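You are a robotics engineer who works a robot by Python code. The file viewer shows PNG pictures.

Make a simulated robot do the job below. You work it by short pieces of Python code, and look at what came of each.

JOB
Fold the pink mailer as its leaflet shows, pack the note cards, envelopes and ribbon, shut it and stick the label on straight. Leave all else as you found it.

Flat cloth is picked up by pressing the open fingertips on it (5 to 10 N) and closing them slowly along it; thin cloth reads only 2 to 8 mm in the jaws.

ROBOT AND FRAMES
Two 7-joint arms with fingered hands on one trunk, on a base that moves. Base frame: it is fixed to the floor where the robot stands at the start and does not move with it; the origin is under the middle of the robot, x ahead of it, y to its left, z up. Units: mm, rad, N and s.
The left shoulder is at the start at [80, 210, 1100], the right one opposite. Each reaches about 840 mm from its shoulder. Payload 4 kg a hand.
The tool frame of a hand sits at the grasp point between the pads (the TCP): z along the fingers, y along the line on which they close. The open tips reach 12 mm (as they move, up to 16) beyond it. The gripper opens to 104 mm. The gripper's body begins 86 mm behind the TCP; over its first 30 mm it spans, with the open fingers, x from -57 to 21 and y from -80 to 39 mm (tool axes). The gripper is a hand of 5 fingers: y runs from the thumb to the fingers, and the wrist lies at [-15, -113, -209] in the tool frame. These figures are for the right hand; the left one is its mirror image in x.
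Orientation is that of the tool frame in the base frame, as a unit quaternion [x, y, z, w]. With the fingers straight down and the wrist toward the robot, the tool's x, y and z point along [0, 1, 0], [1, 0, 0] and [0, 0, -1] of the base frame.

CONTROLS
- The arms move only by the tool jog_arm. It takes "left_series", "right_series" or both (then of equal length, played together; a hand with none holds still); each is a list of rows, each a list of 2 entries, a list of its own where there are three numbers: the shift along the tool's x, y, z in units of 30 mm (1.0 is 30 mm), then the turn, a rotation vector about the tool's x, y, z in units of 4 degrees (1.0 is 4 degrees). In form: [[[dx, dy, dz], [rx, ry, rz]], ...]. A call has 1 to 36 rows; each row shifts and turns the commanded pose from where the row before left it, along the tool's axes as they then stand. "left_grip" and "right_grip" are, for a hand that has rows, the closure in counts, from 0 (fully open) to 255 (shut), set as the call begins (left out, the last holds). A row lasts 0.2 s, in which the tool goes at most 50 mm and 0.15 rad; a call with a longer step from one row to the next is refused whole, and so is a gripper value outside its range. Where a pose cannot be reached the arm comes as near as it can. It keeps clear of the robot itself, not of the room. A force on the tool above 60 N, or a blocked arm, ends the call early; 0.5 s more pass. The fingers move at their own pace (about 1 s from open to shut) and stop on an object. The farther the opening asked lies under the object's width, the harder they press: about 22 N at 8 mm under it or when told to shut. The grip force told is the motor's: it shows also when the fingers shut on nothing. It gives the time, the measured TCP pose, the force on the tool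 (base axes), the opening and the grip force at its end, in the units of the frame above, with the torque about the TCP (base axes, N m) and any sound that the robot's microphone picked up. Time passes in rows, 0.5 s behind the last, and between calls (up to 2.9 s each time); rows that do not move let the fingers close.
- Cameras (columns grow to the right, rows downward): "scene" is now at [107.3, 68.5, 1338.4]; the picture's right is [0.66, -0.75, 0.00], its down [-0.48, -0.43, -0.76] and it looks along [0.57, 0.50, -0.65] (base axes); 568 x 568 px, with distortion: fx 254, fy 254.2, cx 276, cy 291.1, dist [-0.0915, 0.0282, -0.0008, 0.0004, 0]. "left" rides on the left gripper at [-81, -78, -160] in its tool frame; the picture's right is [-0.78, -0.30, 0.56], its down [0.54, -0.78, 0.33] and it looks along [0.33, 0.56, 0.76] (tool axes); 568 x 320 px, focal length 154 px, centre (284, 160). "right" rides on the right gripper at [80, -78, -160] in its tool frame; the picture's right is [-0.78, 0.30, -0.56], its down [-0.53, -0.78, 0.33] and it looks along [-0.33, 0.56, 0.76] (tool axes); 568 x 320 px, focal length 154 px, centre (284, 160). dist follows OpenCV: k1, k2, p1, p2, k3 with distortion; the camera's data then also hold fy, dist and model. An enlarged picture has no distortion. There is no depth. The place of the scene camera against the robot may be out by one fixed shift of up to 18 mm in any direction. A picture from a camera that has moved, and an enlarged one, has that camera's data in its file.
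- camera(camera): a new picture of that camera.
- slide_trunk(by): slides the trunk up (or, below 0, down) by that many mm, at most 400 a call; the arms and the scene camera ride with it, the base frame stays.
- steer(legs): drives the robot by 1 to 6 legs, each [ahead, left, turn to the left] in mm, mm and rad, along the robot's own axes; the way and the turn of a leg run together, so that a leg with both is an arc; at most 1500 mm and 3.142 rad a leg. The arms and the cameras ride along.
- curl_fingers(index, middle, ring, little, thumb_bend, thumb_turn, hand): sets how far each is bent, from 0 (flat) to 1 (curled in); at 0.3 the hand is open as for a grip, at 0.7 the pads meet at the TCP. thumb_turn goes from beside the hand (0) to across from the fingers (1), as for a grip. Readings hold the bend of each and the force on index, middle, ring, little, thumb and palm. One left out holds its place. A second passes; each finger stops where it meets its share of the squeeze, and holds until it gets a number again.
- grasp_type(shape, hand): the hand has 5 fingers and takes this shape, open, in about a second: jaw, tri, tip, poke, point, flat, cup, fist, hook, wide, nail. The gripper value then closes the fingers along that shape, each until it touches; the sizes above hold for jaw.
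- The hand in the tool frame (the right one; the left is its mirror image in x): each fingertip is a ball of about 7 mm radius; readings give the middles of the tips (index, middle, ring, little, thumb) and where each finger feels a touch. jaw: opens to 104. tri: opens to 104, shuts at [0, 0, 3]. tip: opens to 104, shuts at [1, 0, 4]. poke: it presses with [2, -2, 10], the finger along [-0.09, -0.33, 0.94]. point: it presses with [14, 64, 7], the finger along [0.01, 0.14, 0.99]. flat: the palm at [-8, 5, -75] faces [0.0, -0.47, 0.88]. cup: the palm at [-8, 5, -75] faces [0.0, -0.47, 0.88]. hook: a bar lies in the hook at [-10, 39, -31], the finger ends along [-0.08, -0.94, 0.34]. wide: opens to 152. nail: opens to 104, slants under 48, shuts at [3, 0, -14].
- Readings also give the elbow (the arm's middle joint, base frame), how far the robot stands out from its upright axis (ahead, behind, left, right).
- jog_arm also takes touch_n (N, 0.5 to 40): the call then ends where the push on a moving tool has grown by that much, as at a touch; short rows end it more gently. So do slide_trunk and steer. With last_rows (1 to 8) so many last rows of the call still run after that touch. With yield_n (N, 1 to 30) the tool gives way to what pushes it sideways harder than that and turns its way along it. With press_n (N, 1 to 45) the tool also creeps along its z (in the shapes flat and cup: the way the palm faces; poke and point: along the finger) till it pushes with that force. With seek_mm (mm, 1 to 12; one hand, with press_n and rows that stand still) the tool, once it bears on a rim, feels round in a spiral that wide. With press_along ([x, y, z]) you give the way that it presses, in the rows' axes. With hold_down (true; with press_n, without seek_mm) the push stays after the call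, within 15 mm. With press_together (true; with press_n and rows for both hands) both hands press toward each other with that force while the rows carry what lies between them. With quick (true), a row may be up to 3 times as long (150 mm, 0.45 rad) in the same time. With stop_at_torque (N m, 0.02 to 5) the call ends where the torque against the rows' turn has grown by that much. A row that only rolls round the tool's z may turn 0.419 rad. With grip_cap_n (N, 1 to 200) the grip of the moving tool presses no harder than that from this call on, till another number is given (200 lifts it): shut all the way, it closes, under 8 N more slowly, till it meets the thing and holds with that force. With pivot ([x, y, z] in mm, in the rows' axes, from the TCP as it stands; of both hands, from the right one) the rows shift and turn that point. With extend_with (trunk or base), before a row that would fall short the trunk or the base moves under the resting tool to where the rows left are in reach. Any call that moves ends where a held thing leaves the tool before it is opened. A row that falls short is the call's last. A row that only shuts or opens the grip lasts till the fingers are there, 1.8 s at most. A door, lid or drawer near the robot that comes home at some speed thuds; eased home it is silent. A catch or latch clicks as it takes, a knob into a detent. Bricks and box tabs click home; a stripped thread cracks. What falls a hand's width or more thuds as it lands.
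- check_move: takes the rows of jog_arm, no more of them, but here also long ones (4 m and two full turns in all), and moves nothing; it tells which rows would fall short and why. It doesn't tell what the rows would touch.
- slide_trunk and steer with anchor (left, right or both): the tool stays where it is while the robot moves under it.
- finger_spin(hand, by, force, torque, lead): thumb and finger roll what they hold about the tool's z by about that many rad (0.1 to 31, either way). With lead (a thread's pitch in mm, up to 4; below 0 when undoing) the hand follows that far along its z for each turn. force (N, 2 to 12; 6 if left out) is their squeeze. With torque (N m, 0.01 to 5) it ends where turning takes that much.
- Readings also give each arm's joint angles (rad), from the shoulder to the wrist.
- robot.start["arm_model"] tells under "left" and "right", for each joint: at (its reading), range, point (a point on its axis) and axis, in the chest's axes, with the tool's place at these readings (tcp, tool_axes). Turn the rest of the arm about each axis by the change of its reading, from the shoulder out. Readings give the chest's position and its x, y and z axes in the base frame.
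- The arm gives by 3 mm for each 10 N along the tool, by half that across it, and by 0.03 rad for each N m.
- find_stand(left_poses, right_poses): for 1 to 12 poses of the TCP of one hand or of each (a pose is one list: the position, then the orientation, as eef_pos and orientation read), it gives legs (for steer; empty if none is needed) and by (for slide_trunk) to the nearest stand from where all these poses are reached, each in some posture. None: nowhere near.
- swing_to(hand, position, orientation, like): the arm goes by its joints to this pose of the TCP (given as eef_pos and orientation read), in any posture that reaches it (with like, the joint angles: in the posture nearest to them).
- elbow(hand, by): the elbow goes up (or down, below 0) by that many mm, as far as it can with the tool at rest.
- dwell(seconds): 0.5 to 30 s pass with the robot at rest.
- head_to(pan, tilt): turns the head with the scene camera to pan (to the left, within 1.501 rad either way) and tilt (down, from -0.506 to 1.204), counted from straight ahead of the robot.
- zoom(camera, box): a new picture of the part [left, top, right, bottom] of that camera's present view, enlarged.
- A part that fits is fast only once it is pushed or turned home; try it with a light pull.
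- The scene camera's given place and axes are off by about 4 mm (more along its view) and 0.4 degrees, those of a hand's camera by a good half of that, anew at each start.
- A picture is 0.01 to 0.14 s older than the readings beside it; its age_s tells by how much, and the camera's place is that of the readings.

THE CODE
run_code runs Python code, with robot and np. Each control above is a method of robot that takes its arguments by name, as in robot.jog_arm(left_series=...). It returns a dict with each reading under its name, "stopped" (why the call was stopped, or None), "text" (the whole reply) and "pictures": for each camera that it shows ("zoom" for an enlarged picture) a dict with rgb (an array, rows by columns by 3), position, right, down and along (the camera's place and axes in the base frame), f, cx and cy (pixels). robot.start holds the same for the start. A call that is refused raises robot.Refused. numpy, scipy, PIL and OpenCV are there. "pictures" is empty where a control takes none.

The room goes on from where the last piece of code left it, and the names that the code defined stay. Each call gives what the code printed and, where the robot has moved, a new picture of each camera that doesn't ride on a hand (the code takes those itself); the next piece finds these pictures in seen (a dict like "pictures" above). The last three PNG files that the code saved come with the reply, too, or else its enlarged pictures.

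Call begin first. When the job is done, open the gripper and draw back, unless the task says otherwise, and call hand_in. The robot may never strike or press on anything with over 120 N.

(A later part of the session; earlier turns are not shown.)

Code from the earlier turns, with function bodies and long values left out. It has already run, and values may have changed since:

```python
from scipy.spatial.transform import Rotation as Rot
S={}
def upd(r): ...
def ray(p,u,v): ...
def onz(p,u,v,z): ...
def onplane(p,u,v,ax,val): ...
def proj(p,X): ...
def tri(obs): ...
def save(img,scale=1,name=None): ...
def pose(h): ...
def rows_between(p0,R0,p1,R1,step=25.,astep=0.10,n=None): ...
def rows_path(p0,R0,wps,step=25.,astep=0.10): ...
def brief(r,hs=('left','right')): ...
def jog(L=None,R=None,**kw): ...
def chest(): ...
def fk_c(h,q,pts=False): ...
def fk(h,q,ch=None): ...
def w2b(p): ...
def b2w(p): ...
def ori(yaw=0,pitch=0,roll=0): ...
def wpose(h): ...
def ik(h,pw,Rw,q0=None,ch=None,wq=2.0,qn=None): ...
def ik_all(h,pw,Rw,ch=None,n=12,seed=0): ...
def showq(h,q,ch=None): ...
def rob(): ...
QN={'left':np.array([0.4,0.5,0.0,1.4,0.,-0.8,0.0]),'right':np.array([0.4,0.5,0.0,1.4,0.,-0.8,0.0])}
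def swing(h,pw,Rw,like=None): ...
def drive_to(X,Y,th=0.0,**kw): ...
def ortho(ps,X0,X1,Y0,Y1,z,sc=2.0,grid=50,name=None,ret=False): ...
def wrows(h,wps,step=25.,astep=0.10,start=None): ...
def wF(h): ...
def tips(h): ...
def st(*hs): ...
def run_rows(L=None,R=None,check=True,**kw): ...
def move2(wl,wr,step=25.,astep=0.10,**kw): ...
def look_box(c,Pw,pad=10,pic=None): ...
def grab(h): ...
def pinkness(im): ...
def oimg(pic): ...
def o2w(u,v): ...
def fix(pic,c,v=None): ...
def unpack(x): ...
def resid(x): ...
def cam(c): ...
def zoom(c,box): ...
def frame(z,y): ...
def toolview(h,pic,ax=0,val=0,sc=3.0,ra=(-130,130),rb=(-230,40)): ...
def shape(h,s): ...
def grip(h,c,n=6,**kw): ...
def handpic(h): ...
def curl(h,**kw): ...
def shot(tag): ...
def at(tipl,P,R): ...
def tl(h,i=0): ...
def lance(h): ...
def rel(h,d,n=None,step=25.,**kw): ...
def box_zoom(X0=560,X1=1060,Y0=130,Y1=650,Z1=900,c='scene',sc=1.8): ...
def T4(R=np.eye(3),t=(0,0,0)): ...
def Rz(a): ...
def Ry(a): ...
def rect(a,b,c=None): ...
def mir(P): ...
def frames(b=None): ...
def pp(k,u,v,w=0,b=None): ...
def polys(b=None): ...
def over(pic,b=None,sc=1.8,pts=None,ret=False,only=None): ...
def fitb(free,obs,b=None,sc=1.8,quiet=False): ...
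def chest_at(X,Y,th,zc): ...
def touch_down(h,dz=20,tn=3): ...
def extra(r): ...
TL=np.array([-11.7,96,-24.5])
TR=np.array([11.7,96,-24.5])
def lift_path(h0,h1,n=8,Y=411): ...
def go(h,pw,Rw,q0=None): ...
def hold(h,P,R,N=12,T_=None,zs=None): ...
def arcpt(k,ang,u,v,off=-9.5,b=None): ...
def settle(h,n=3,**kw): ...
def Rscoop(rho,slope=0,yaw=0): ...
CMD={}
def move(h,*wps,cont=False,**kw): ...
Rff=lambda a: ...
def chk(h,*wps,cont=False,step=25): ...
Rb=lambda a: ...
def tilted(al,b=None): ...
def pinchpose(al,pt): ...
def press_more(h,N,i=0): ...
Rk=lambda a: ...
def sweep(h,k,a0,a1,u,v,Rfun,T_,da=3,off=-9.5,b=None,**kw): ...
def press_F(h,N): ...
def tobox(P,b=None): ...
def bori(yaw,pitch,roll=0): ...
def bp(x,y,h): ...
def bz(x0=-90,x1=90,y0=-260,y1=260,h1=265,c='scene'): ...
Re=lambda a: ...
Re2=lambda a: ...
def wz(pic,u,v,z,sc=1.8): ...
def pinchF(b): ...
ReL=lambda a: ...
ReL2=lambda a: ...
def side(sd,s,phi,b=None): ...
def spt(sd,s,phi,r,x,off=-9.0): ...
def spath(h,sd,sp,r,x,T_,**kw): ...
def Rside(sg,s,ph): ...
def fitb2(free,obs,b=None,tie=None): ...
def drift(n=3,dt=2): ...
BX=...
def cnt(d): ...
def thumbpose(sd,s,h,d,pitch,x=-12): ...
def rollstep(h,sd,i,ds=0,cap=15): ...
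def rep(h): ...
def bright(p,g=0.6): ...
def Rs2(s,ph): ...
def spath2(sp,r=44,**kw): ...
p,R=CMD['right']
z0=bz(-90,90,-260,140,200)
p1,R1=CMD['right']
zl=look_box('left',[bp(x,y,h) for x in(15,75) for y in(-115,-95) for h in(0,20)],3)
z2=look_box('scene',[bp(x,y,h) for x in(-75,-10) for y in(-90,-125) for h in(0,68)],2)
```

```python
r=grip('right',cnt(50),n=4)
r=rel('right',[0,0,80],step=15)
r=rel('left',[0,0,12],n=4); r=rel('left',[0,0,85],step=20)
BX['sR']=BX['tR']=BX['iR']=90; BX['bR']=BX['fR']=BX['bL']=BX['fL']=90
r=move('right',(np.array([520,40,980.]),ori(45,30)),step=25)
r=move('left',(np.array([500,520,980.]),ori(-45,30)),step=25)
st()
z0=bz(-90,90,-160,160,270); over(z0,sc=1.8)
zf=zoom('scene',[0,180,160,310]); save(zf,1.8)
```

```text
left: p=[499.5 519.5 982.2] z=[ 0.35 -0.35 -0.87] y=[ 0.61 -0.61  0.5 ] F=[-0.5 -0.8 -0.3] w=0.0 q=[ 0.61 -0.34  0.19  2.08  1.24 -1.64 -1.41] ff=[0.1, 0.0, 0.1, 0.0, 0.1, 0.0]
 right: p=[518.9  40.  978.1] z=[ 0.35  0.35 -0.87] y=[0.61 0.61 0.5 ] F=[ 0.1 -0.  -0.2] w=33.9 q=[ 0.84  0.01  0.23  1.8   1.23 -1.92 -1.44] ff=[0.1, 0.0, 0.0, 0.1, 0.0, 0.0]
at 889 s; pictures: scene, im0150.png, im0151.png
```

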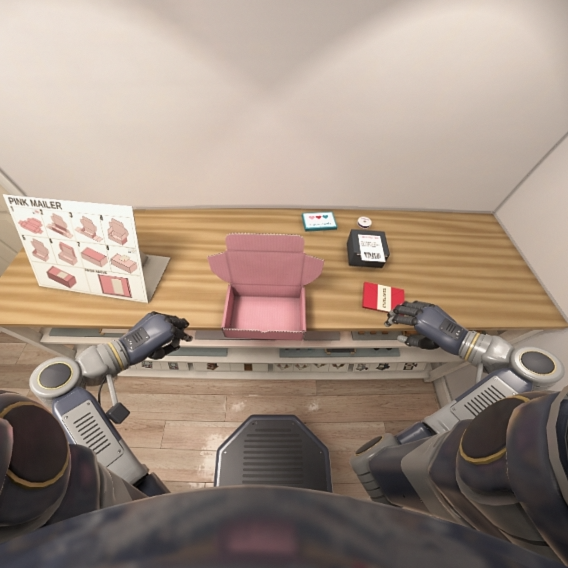

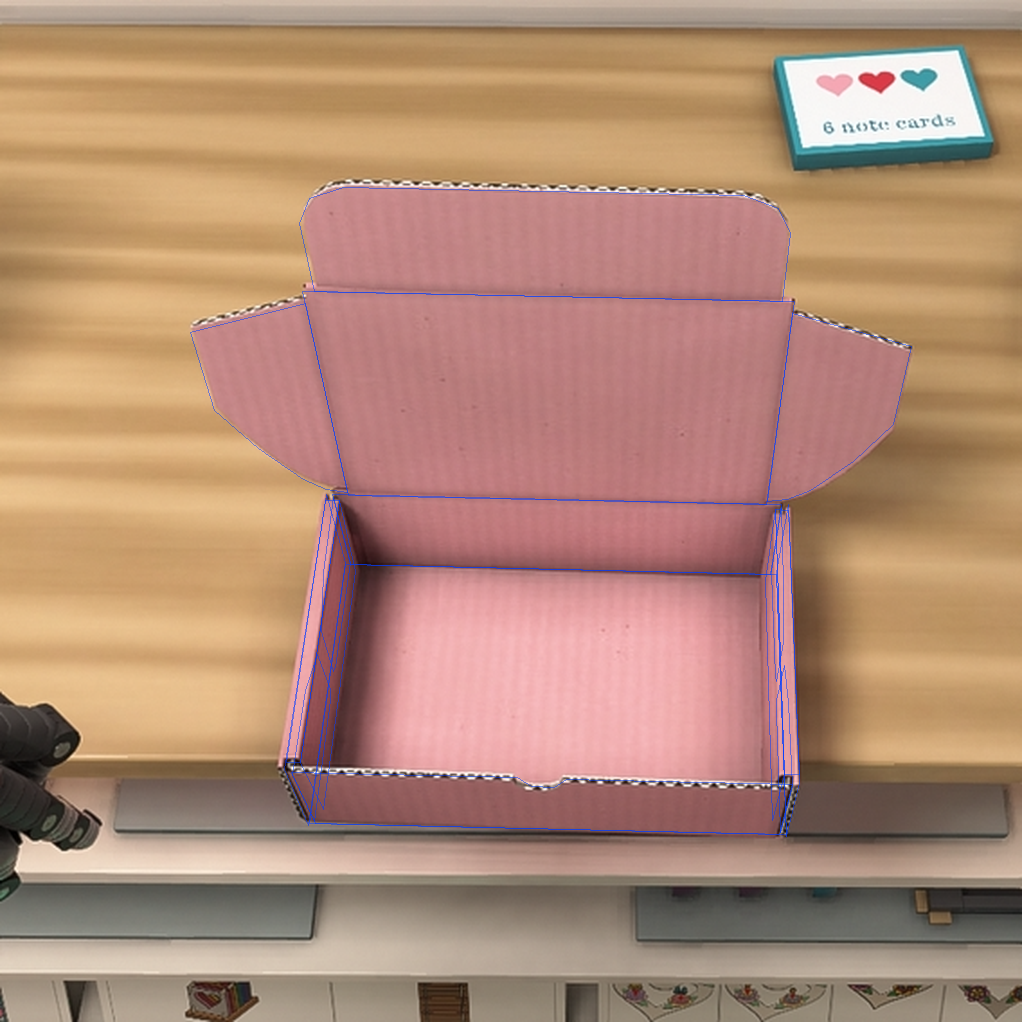

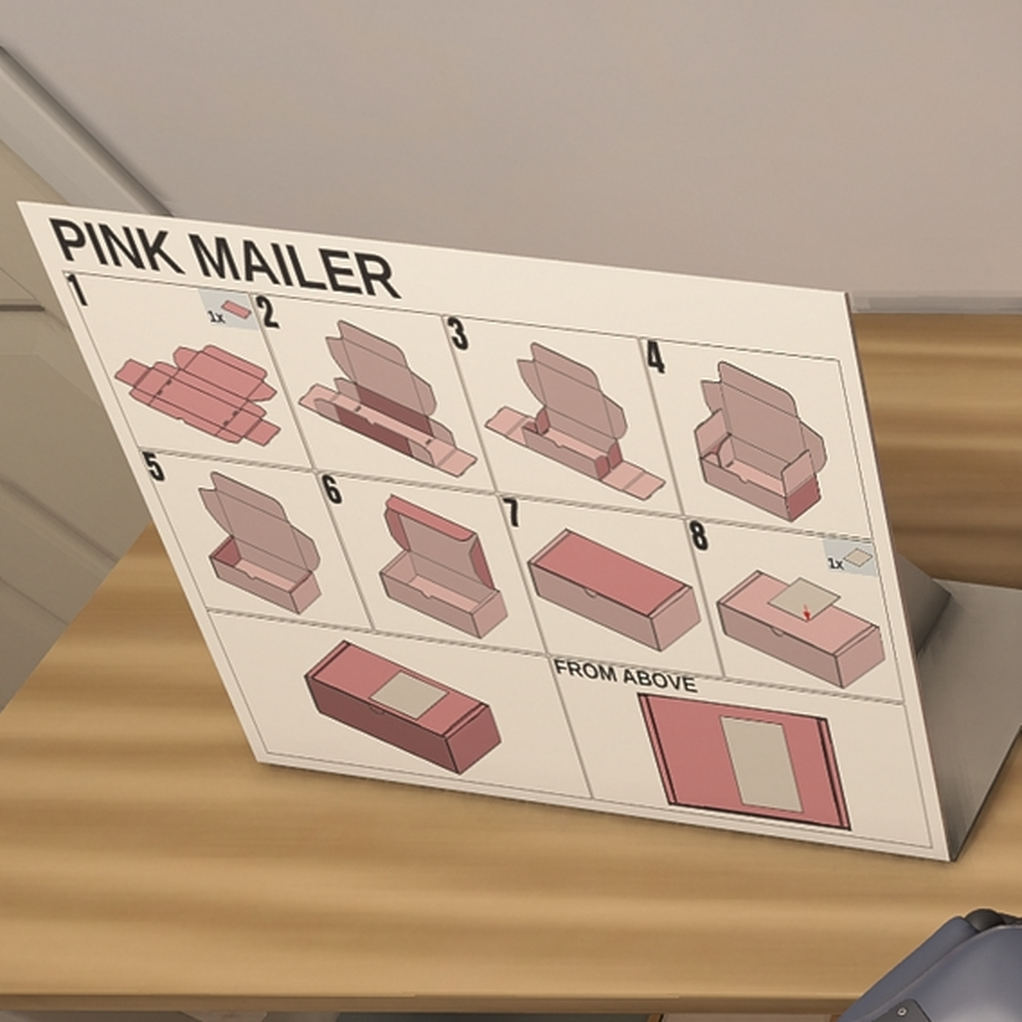

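```python
BX['y']=351; 
print(rob(), S['chest position'] if 'chest position' in S else chest()[0])
def holdpose(sd,yy=50,u=8,pitch=0,yaw=0):
    sg=1 if sd=='L' else -1   # side of the flap being worked
    return pp('tuck',u,sg*yy,-1.4), bori(yaw,pitch)
def flap_pt(sd,th,u=42,v=92,off=-9.5,b=None):
    b=dict(b or BX); b['d'+sd]=th
    return pp('d'+sd,u,(-v if sd=='L' else v),off,b)
print(tobox(flap_pt('R',0)),tobox(flap_pt('R',90)),tobox(flap_pt('R',135)),tobox(flap_pt('L',0)),tobox(holdpose('R')[0]))
for X,Y,zc in [(172,331,1400),(230,340,1400),(230,340,1440),(260,350,1420)]:
    ch=chest_at(X,Y,0,zc); print('---',X,Y,zc)
    p,R=holdpose('R'); q,e,er=ik('left',p,R,QN['left'],ch); print(e.round(1),end=' '); showq('left',q.round(2),ch)
    q=np.array([0.6,0.3,0,1.2,1.2,-1.5,-1.8])
    for th in (0,90,135):
        p,R=at(TR,flap_pt('R',th),bori(np.interp(th,[0,90],[72,55]),22)); q,e,er=ik('right',p,R,q,ch,wq=1.0); print(th,e.round(1),end=' '); showq('right',q.round(2),ch)
```

```text
(array([172.69, 331.17]), -0.0030000000000000027) [80.9, 366.3, 1309.8]
[  88.57 -145.    154.75] [  37.16 -112.5   157.84] [ 42.74 -80.02 157.51] [ 88.57 145.   154.75] [ 83.85 -50.   211.14]
--- 172 331 1400
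0.0 left [-0.36  0.55 -0.3   1.34 -0.22 -1.35  0.63] elbow [ 384.  495. 1135.] wrist [ 603.  319. 1241.]
0 0.0 right [ 0.45  0.58 -0.11  0.69  1.1  -1.45 -1.84] elbow [ 383.   53. 1138.] wrist [ 655.  -53. 1068.]
90 0.0 right [ 0.46  0.08 -0.09  1.34  1.05 -1.26 -1.57] elbow [ 253.  116. 1099.] wrist [ 533.    7. 1074.]
135 0.0 right [ 0.4   0.06 -0.14  1.35  1.05 -1.17 -1.51] elbow [ 248.  118. 1099.] wrist [ 537.   40. 1071.]
--- 230 340 1400
0.0 left [-0.39  0.43 -0.38  1.52 -0.27 -1.44  0.72] elbow [ 411.  514. 1120.] wrist [ 602.  315. 1241.]
0 0.0 right [ 0.55  0.39 -0.11  0.97  1.06 -1.56 -1.82] elbow [ 389.   77. 1115.] wrist [ 656.  -54. 1071.]
90 0.0 right [ 0.59 -0.09 -0.09  1.49  1.04 -1.37 -1.64] elbow [ 269.  153. 1103.] wrist [ 531.   10. 1072.]
135 0.0 right [ 0.53 -0.11 -0.15  1.51  1.03 -1.26 -1.59] elbow [ 262.  152. 1104.] wrist [ 540.   42. 1073.]
--- 230 340 1440
0.0 left [-0.38  0.38 -0.39  1.45 -0.29 -1.32  0.76] elbow [ 399.  521. 1155.] wrist [ 601.  317. 1243.]
0 0.0 right [ 0.54  0.42 -0.11  0.78  1.07 -1.48 -1.94] elbow [ 397.   73. 1158.] wrist [ 655.  -52. 1067.]
90 0.0 right [ 0.58 -0.06 -0.08  1.34  1.07 -1.3  -1.76] elbow [ 276.  148. 1142.] wrist [ 533.    8. 1075.]
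135 0.0 right [ 0.53 -0.09 -0.15  1.36  1.08 -1.2  -1.71] elbow [ 267.  149. 1143.] wrist [ 539.   42. 1074.]
--- 260 350 1420
0.0 left [-0.41  0.36 -0.43  1.55 -0.31 -1.43  0.8 ] elbow [ 423.  531. 1134.] wrist [ 603.  316. 1243.]
0 0.0 right [ 0.61  0.32 -0.11  0.98  1.04 -1.59 -1.89] elbow [ 399.   93. 1129.] wrist [ 656.  -51. 1067.]
90 0.0 right [ 0.67 -0.14 -0.07  1.47  1.04 -1.42 -1.76] elbow [ 289.  176. 1126.] wrist [ 534.    9. 1074.]
135 0.0 right [ 0.64 -0.18 -0.15  1.5   1.04 -1.31 -1.71] elbow [ 278.  180. 1128.] wrist [ 539.   41. 1074.]
at 889 s; pictures: none, as the robot has not moved
```

```python
upd(robot.slide_trunk(by=90)); drive_to(200,342,0.0)
shape('left','jaw'); grip('left',cnt(70),n=5); lance('right')
z0=bz(-90,90,-160,160,270); over(z0,sc=1.8)
st()
```

```text
robot (array([202.3, 343.5]), 0.006000000000000005) None
 left: p=[ 524.6  530.6 1070.2] z=[ 0.35 -0.36 -0.86] y=[ 0.61 -0.61  0.5 ] F=[ 0.3 -0.2  0. ] w=55.3 q=[ 0.64 -0.34  0.17  2.08  1.23 -1.64 -1.42] ff=[0.0, 0.0, 0.0, 0.0, 0.0, 0.1]
 right: p=[ 547.3   51.6 1068.4] z=[ 0.35  0.35 -0.87] y=[0.61 0.62 0.5 ] F=[-0.2 -0.3  0.1] w=46.0 q=[ 0.86  0.01  0.2   1.8   1.23 -1.92 -1.44] ff=[0.0, 0.0, 0.0, 0.1, 0.1, 0.1]
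at 899 s; pictures: scene, im0152.png
```

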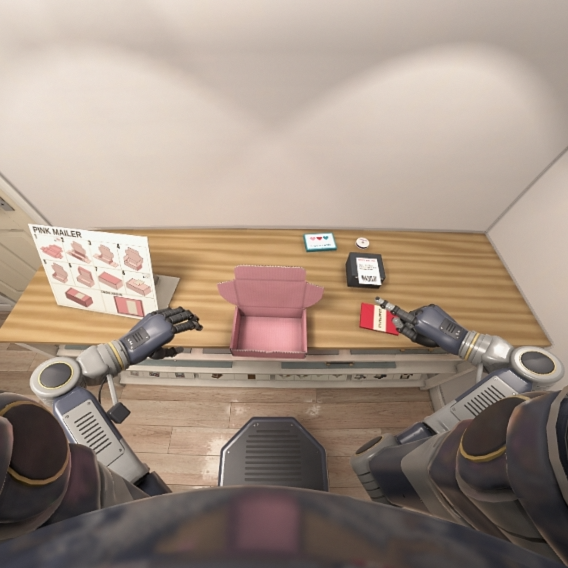

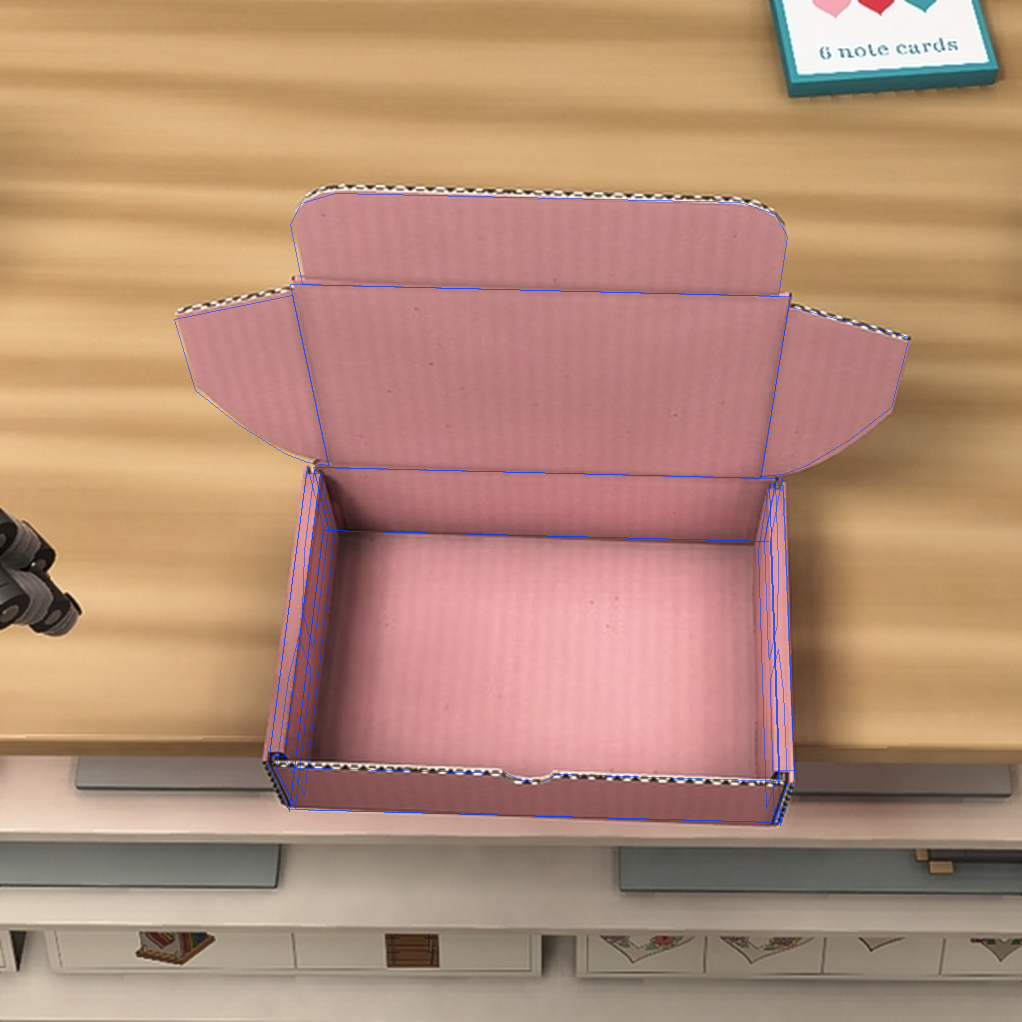

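```python
P,R=holdpose('R',50,10,0,-4.5)
r=move('left',(P+[-110,60,85],bori(-20,15)),(P+[0,0,85],R),step=25,astep=0.08)
st('left')
r=move('left',(P+[0,0,40],R),(P,R),step=10,cont=True); rep('left')
r=grip('left',255,n=7,grip_cap_n=200); rep('left'); print([tobox(t).round(1) for t in tips('left')])
z0=bz(-90,90,-160,160,270); over(z0,sc=1.8)
```

```text
left: p=[ 718.1  299.9 1119.7] z=[-0.  0. -1.] y=[ 0.99 -0.1  -0.  ] F=[ 0.9 -0.1  0.1] w=55.3 q=[-0.08  0.77 -0.8   1.54  0.1  -1.62  0.78] ff=[0.0, 0.0, 0.0, 0.0, 0.0, 0.1]
thumb [ 49.3 -45.6 209.9] idx [119.4 -57.6 208.4] [0.1, 0.1, 0.0, 0.0, 0.1, 0.0] [ 0.5 -0.2 -0.7] w 55.3
thumb [ 76.7 -49.3 210.1] idx [ 87.8 -54.7 208. ] [15.8, 2.6, 2.5, 0.1, 20.6, 0.0] [ 0.3 -0.5  0.2] w 0.1
[array([ 87.8, -54.7, 208. ]), array([ 89. , -37.8, 209.3]), array([ 87.9, -21.3, 211.4]), array([ 89.5,  -5.8, 224.7]), array([ 76.7, -49.3, 210.1])]
at 909 s; pictures: scene, im0153.png
```

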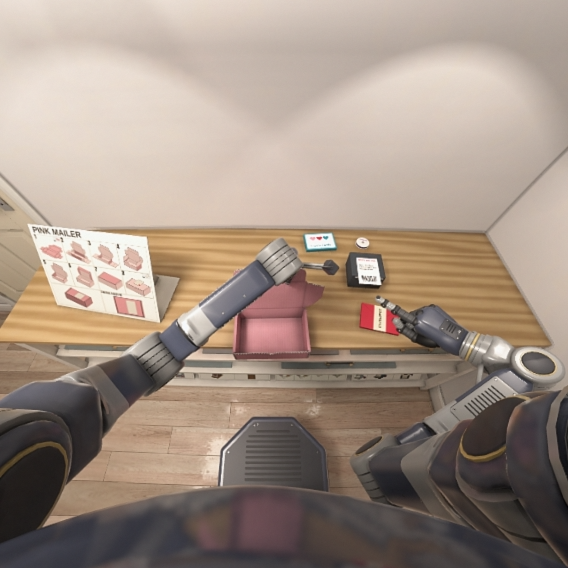

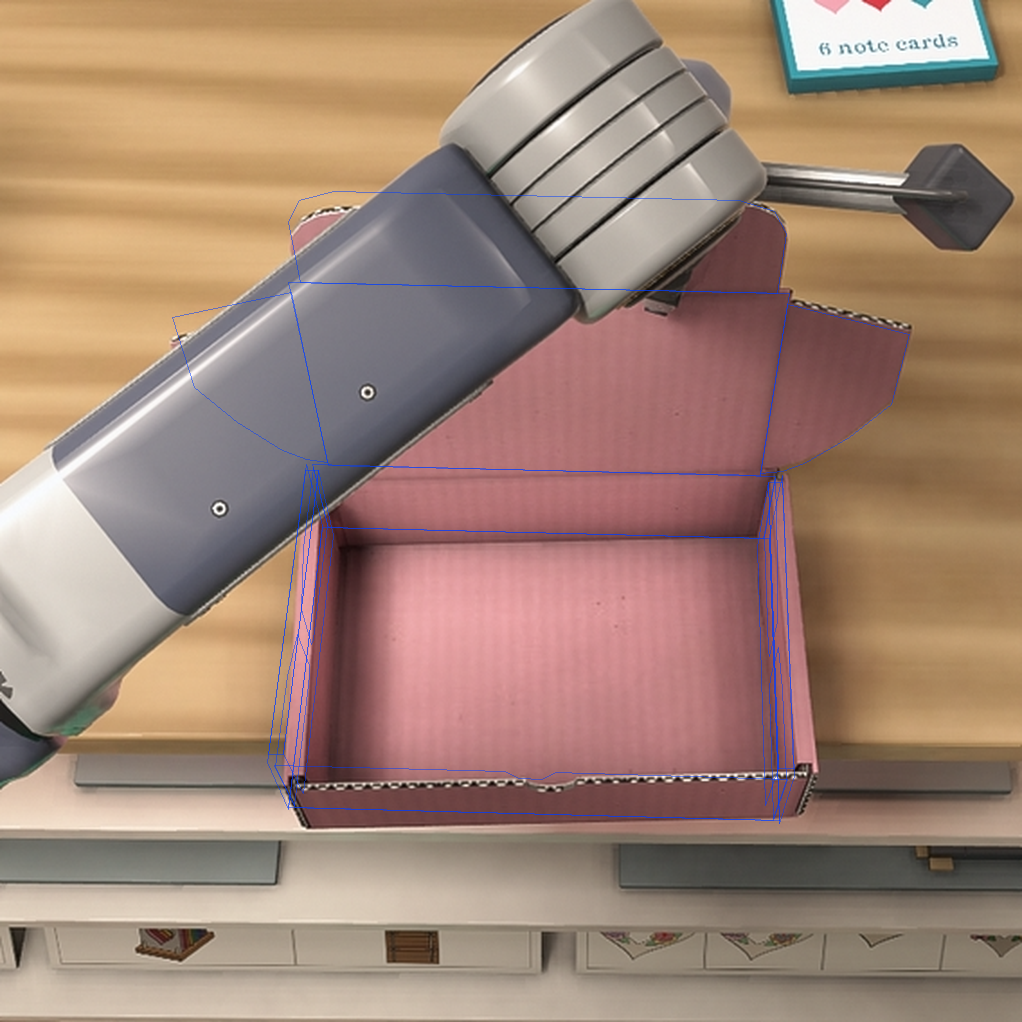

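```python
for k in range(6):
    f=wF('left')[2]
    if f>7: break
    p,R=CMD['left']; move('left',(p+[0,0,-min(2.5,max(1,(8.5-f)/3))],R),step=1,cont=True); print(wF('left').round(1),S['left_finger forces'])
z0=bz(-90,90,-160,160,270); over(z0,sc=1.8)
```

```text
[0.4 0.6 1.5] [16.3, 2.2, 3.3, 0.0, 21.3, 0.0]
[-0.3 -0.6  5.9] [17.1, 1.8, 3.3, 0.0, 22.4, 0.0]
[ 0.8 -0.1 10.2] [16.6, 1.9, 3.6, 0.1, 22.1, 0.0]
at 910 s; pictures: scene, im0154.png
```

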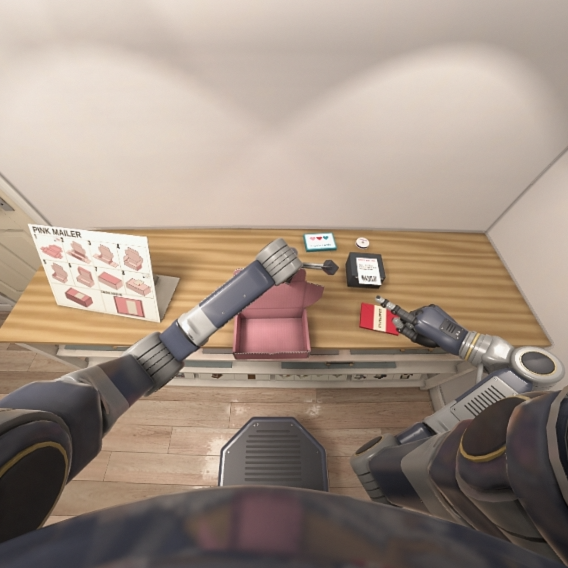

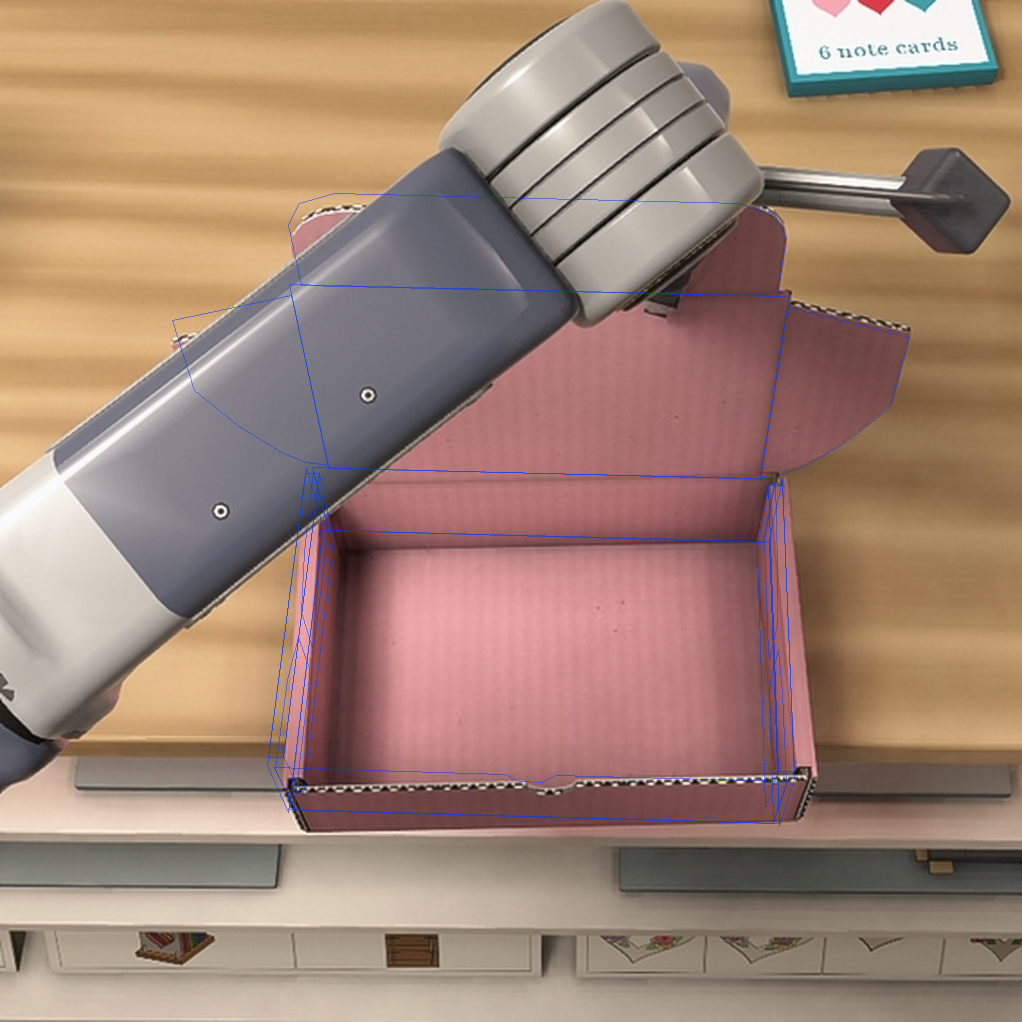

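```python
b=fitb2(['x','y','yaw','lid'],[(z0,1.8,'front',63,110.5,805,777),(z0,1.8,'front',63,-110.5,297,790),(z0,1.8,'front',0,-110.5,309,829),(z0,1.8,'front',0,110.5,796,818),(z0,1.8,'lid',140,-103,790,296),(z0,1.8,'dR',53,114,910,333),(z0,1.8,'dR',53,62,891,405),(z0,1.8,'dL',53,-114,173,346)])
BX.update(b)
def Rfl(sd,th): return bori((1 if sd=='R' else -1)*np.interp(th,[0,90],[72,55]),22)
def fsweep(h,sd,a0,a1,u=42,v=92,da=4):
    T_=TR if h=='right' else TL
    n=max(1,int(np.ceil(abs(a1-a0)/da)))
    r=move(h,*[at(T_,flap_pt(sd,a,u,v),Rfl(sd,a)) for a in np.linspace(a0,a1,n+1)[1:]],step=8,cont=True)
    print(a1,'tip',tobox(tips(h)[0]).round(1),'want',tobox(flap_pt(sd,a1,u,v)).round(1),'ff',S['left_finger forces'],S['right_finger forces'],'FL',wF('left').round(1),'FR',wF('right').round(1)); return r
R0=Rfl('R',0); P0=flap_pt('R',0,42,92,-22)
r=move('right',at(TR,P0+[-40,-90,30],R0),at(TR,P0+[-5,-45,0],R0),step=20,astep=0.08)
r=move('right',at(TR,P0,R0),step=10,cont=True); print(tobox(tips('right')[0]),tobox(P0),S['right_finger forces'])
z0=bz(-90,110,-220,120,270); over(z0,sc=1.8)
```

```text
{'x': 629.3, 'y': 346.0, 'yaw': 1.6, 'lid': -1.5} res [2.3 3.8 3.5 4.3 1.8 0.7 3.9 1.9]
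[  99.03 -143.97  155.72] [  99.84 -145.    154.36] [0.1, 0.0, 0.0, 0.0, 0.0, 0.0]
at 915 s; pictures: scene, im0155.png
```

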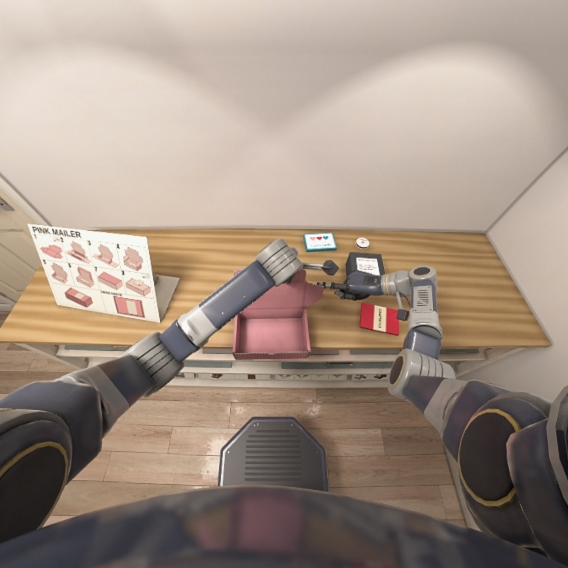

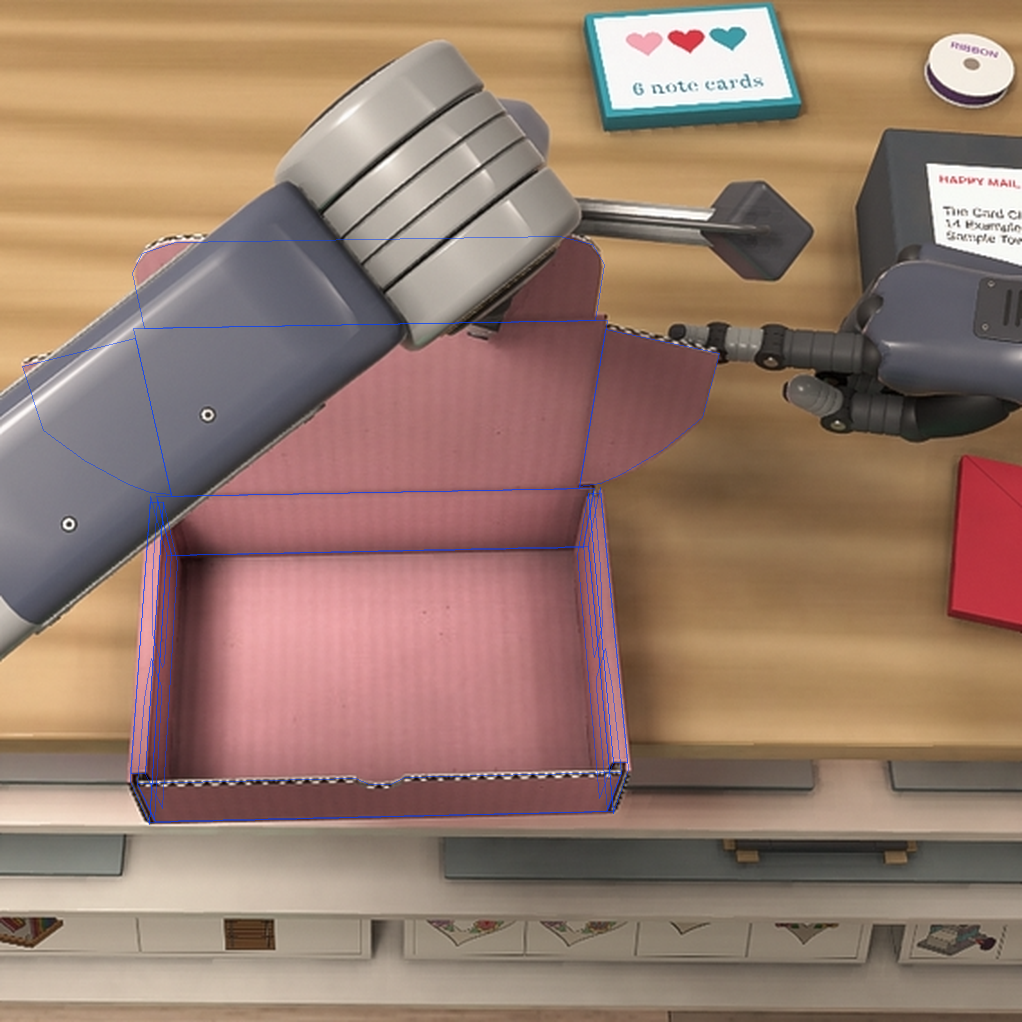

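```python
r=move('right',at(TR,flap_pt('R',0,39,92),R0),step=5,cont=True)
fsweep('right','R',0,35,u=39); fsweep('right','R',35,70,u=39)
b=dict(BX); b['dR']=70
z0=bz(-90,110,-220,120,270); over(z0,b,sc=1.8)
```

```text
35 tip [  62.2 -140.1  153.7] want [  63.3 -140.4  156.1] ff [16.7, 1.9, 3.4, 0.1, 23.9, 0.0] [3.2, 0.0, 0.1, 0.0, 0.0, 0.1] FL [-1.4  1.1  8.7] FR [ 2.8 -1.5  2. ]
70 tip [  45.  -127.   153.3] want [  44.5 -125.3  156.9] ff [15.1, 2.5, 4.0, 0.9, 24.7, 0.0] [3.0, 0.0, 0.0, 0.0, 0.0, 0.1] FL [-1.9  1.1  7.9] FR [ 2.7 -2.6 -0.5]
at 921 s; pictures: scene, im0156.png
```

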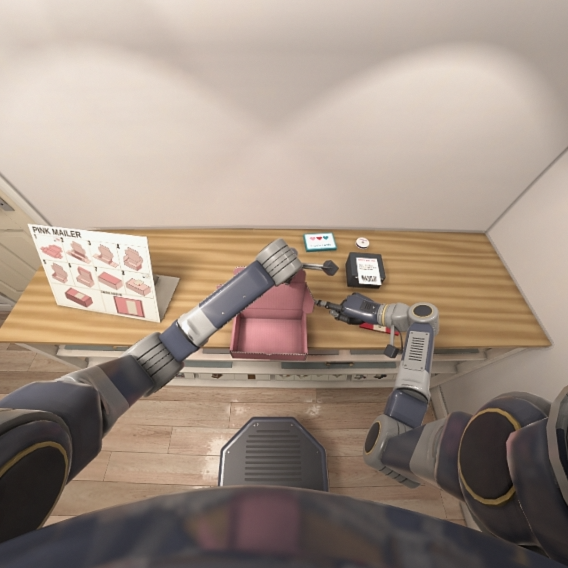

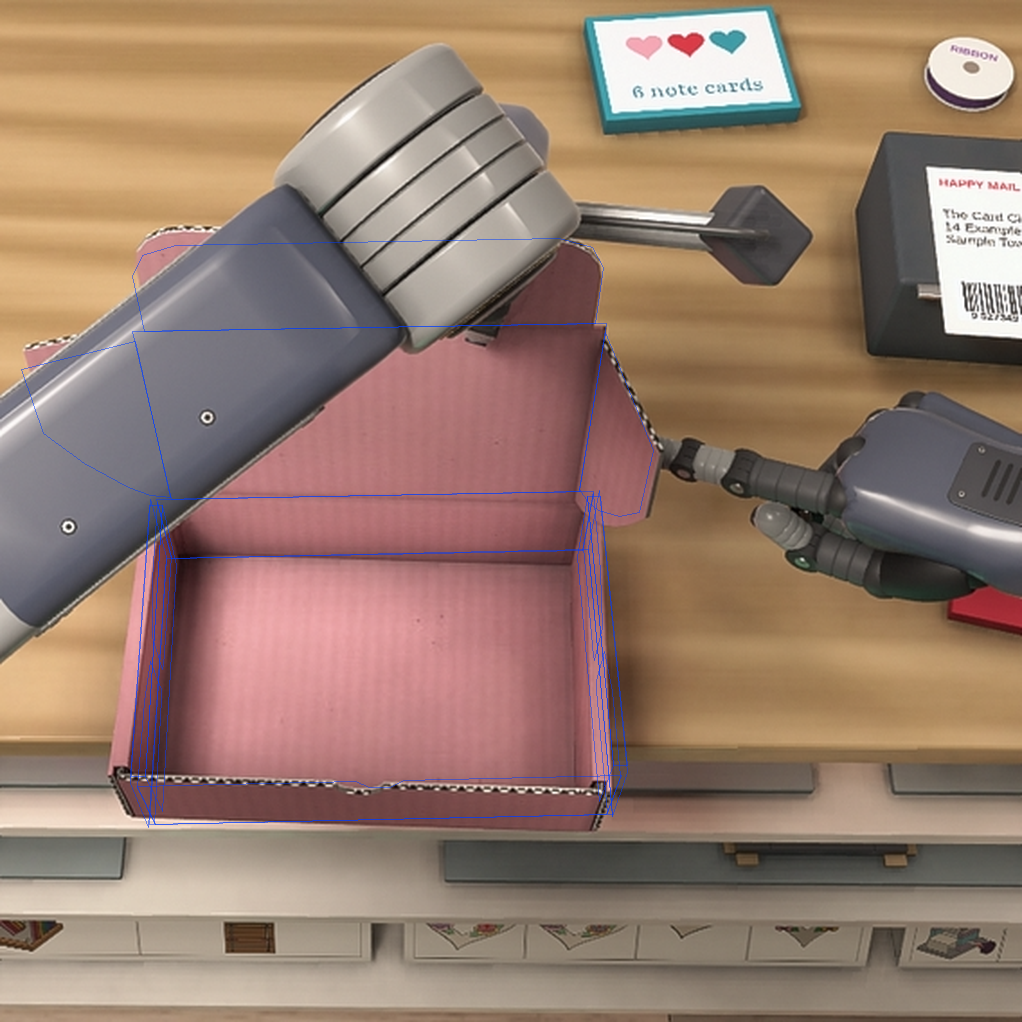

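```python
b=fitb2(['x','y','yaw','lid','dR'],[(z0,1.8,'front',63,110.5,598,795),(z0,1.8,'front',63,-110.5,120,777),(z0,1.8,'front',0,-110.5,135,816),(z0,1.8,'front',0,110.5,595,829),(z0,1.8,'lid',140,-103,603,332),(z0,1.8,'dR',53,114,657,449),(z0,1.8,'dR',53,62,648,514),(z0,1.8,'dL',53,-114,25,351)],b=b)
BX.update(b)
fsweep('right','R',70,105,u=40); fsweep('right','R',105,132,u=40)
b=dict(BX); b['dR']=132
z0=bz(-90,110,-220,120,270); over(z0,b,sc=1.8)
```

```text
{'x': 627.4, 'y': 351.3, 'yaw': -1.4, 'lid': -3.7, 'dR': 62.3} res [4.1 2.4 2.4 6.1 4.7 3.8 3.1 2.3]
105 tip [ 34.4 -98.1 159.7] want [  40.3 -101.8  158.6] ff [15.6, 2.7, 4.2, 1.1, 23.5, 0.1] [1.8, 0.0, 0.1, 0.0, 0.1, 0.0] FL [1.  0.6 7.1] FR [-0.5 -2.3 -1.3]
132 tip [ 47.7 -85.3 160.8] want [ 45.3 -83.3 158.2] ff [15.5, 2.8, 4.1, 1.1, 23.1, 0.1] [2.5, 0.0, 0.0, 0.0, 0.0, 0.0] FL [ 1.2 -0.6  7.4] FR [-1.1 -3.2  0.1]
at 926 s; pictures: scene, im0157.png
```

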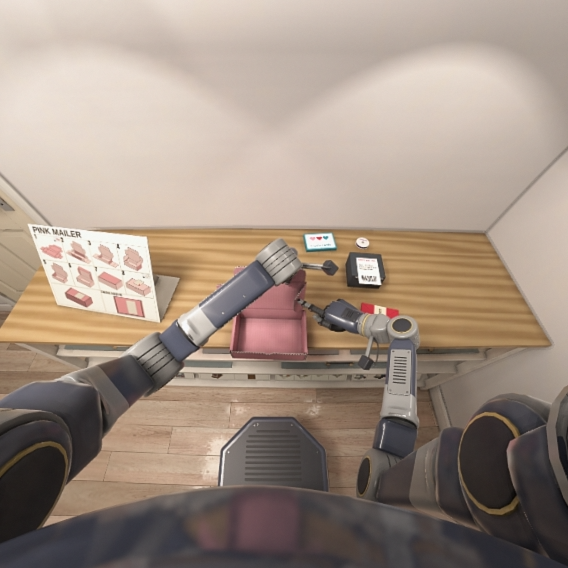

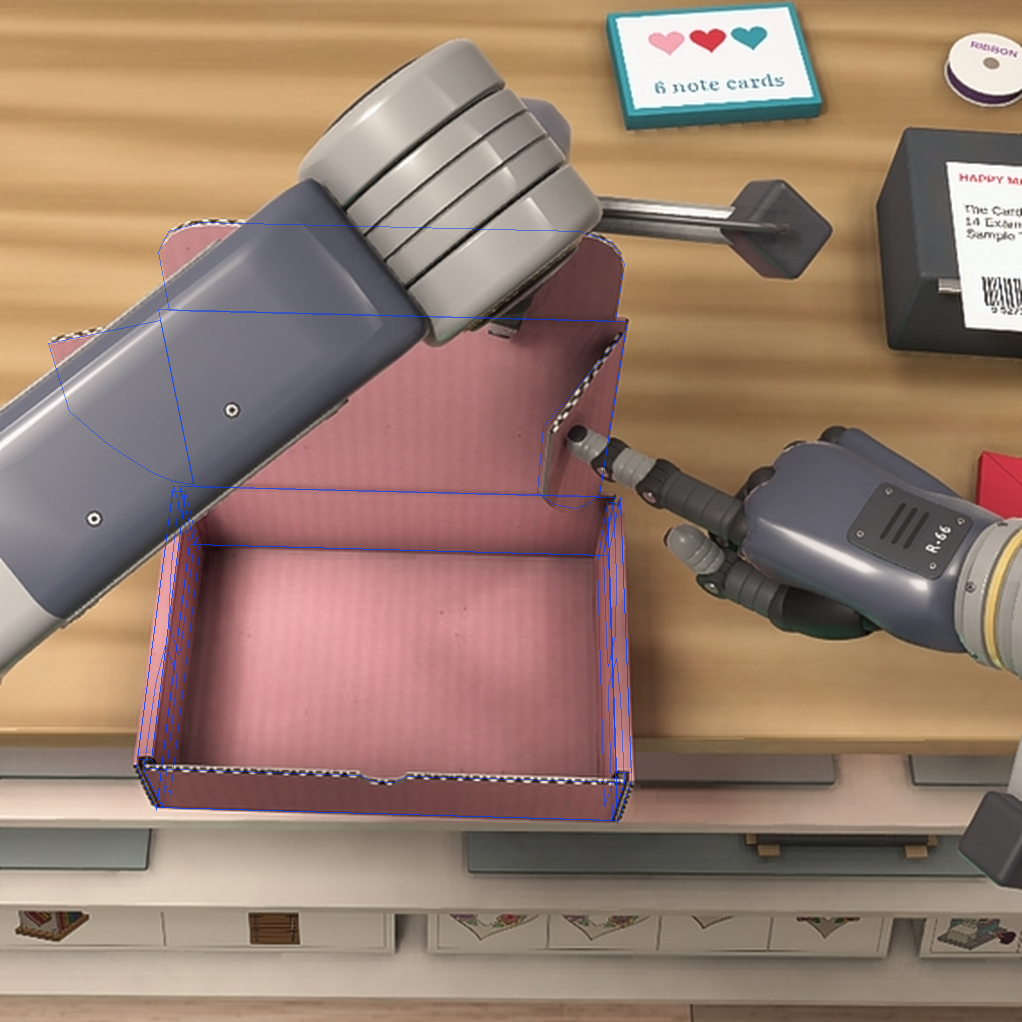

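```python
fsweep('right','R',132,62,u=40,da=6)
b=dict(BX); b['dR']=88
z0=bz(-10,100,-170,-40,220); over(z0,b,sc=1.8)
```

```text
62 tip [  49.6 -129.7  157.8] want [  50.5 -130.2  157.8] ff [15.5, 3.0, 2.2, 1.6, 22.4, 0.0] [0.1, 0.0, 0.0, 0.0, 0.0, 0.0] FL [-0.6  0.1  7.2] FR [-0.6  0.4  0. ]
at 929 s; pictures: scene, im0158.png
```

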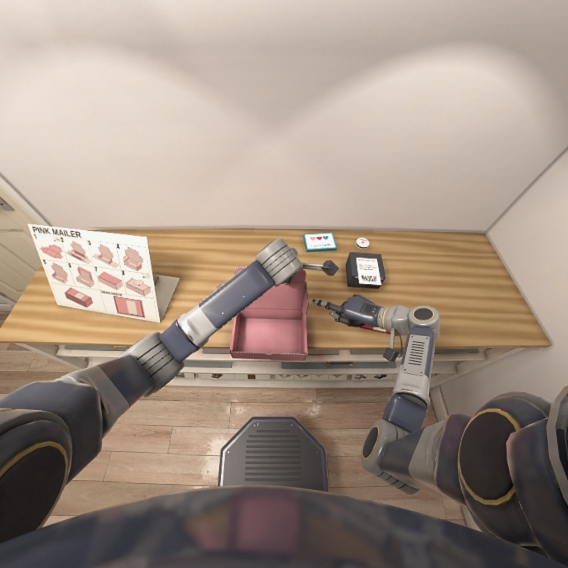

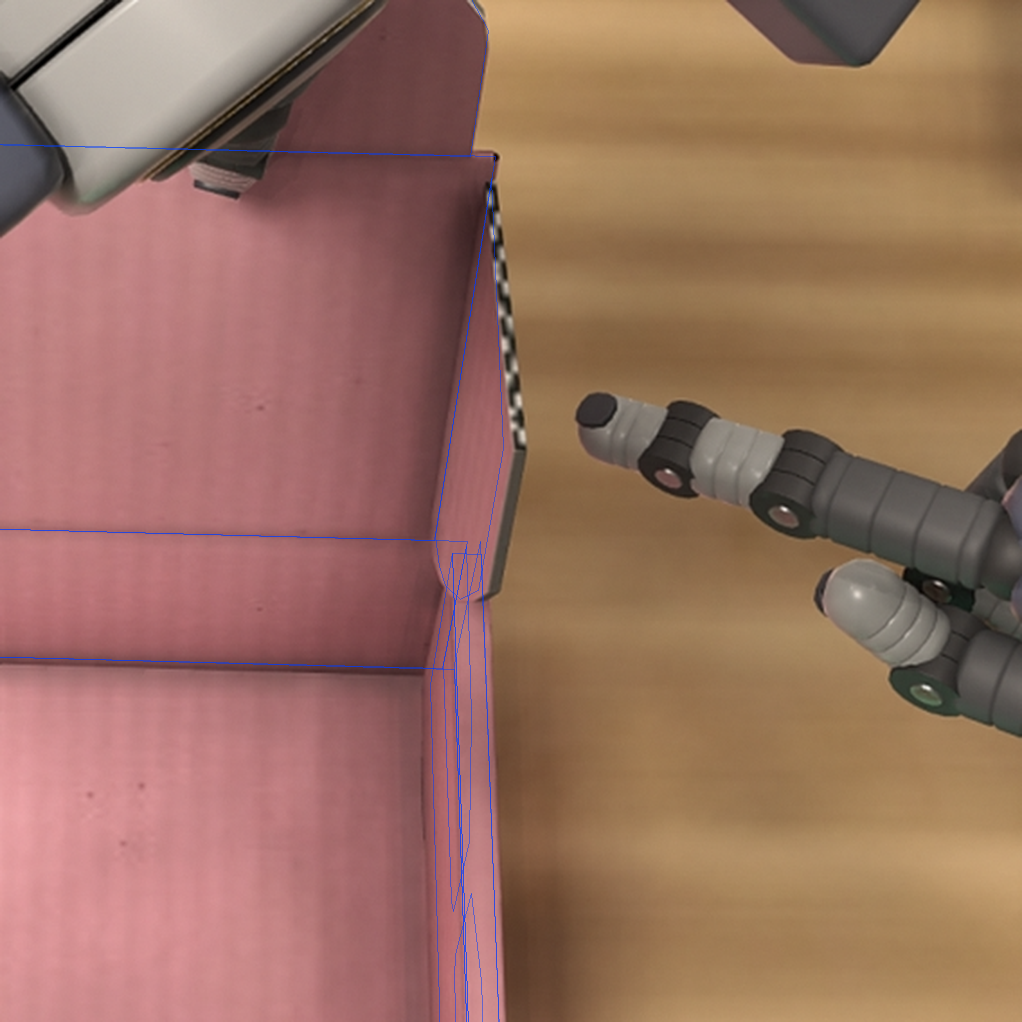

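```python
fsweep('right','R',62,110,u=40,da=6); fsweep('right','R',110,139,u=40,da=3)
fsweep('right','R',139,62,u=40,da=6)
b=dict(BX); b['dR']=90
z0=bz(-10,100,-170,-40,220); over(z0,b,sc=1.8)
```

```text
110 tip [ 38.7 -99.8 156.3] want [ 40.6 -98.2 158.6] ff [15.6, 3.0, 2.2, 1.6, 22.4, 0.1] [0.8, 0.0, 0.0, 0.1, 0.0, 0.0] FL [ 0.4 -0.2  7.8] FR [ 0.1 -0.9  0.2]
139 tip [ 51.5 -81.  157.1] want [ 48. -79. 158.] ff [16.2, 3.2, 2.4, 1.6, 21.8, 0.0] [2.7, 0.0, 0.1, 0.0, 0.0, 0.0] FL [ 1.7 -0.8  5.9] FR [-2.5 -1.2  0.5]
62 tip [  48.4 -129.3  158.9] want [  50.5 -130.2  157.8] ff [15.0, 2.9, 2.1, 2.2, 22.3, 0.1] [0.1, 0.1, 0.1, 0.0, 0.0, 0.1] FL [0.  0.5 6.9] FR [ 0.1 -0.1  0. ]
at 937 s; pictures: scene, im0159.png
```

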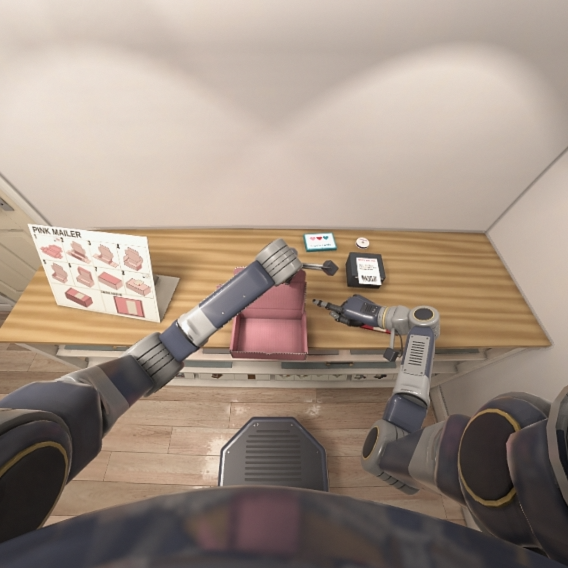

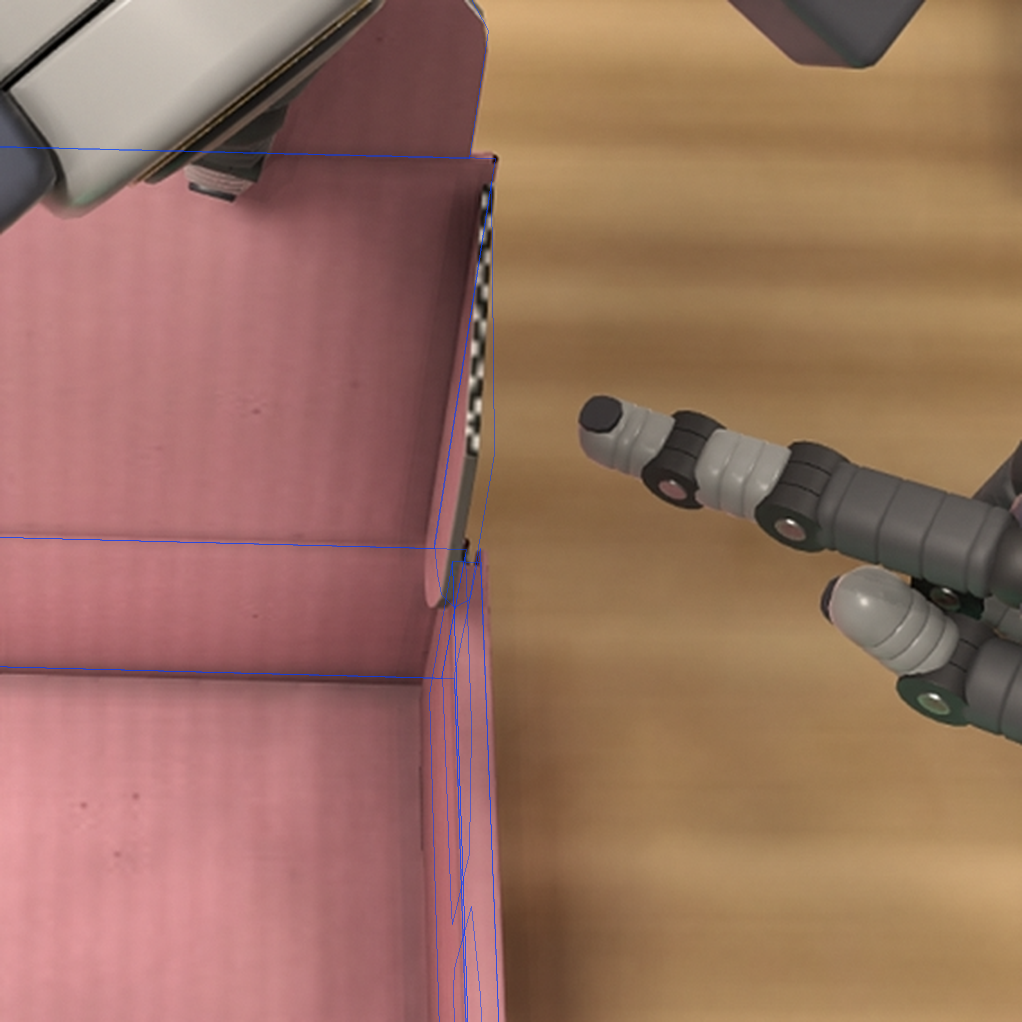

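```python
BX['dR']=94
p,R=wpose('right'); r=move('right',(p+[-60,-60,60],R),step=20)
p,R=CMD['left']; move('left',(p+[0,0,4],R),step=1.5,cont=True); print(wF('left'))
r=grip('left',cnt(70),n=7); 
p,R=wpose('left'); r=move('left',(p+[0,0,80],R),step=15)
r=move('left',(p+[-110,130,90],bori(-25,15)),(np.array([560,600,1050.]),bori(-55,22)),step=25,astep=0.08,cont=True)
lance('left'); shape('right','jaw'); grip('right',cnt(70),n=5)
z0=bz(-90,90,-160,160,270); over(z0,sc=1.8); st()
```

```text
[-1.54 -0.31 -0.4 ]
 left: p=[ 558.9  600.8 1049.1] z=[ 0.2  -0.31 -0.93] y=[ 0.51 -0.77  0.37] F=[-0.4 -0.8  0.2] w=46.2 q=[ 1.05  0.07 -0.24  1.78  1.1  -1.91 -1.44] ff=[0.1, 0.1, 0.1, 0.1, 0.0, 0.0]
 right: p=[583.8  87.5 981.8] z=[ 0.19  0.32 -0.93] y=[0.48 0.79 0.37] F=[-0.3 -0.4 -0.2] w=55.1 q=[ 0.61  0.09  0.18  1.53  1.01 -1.8  -1.66] ff=[0.0, 0.1, 0.0, 0.1, 0.0, 0.0]
at 955 s; pictures: scene, im0160.png
```

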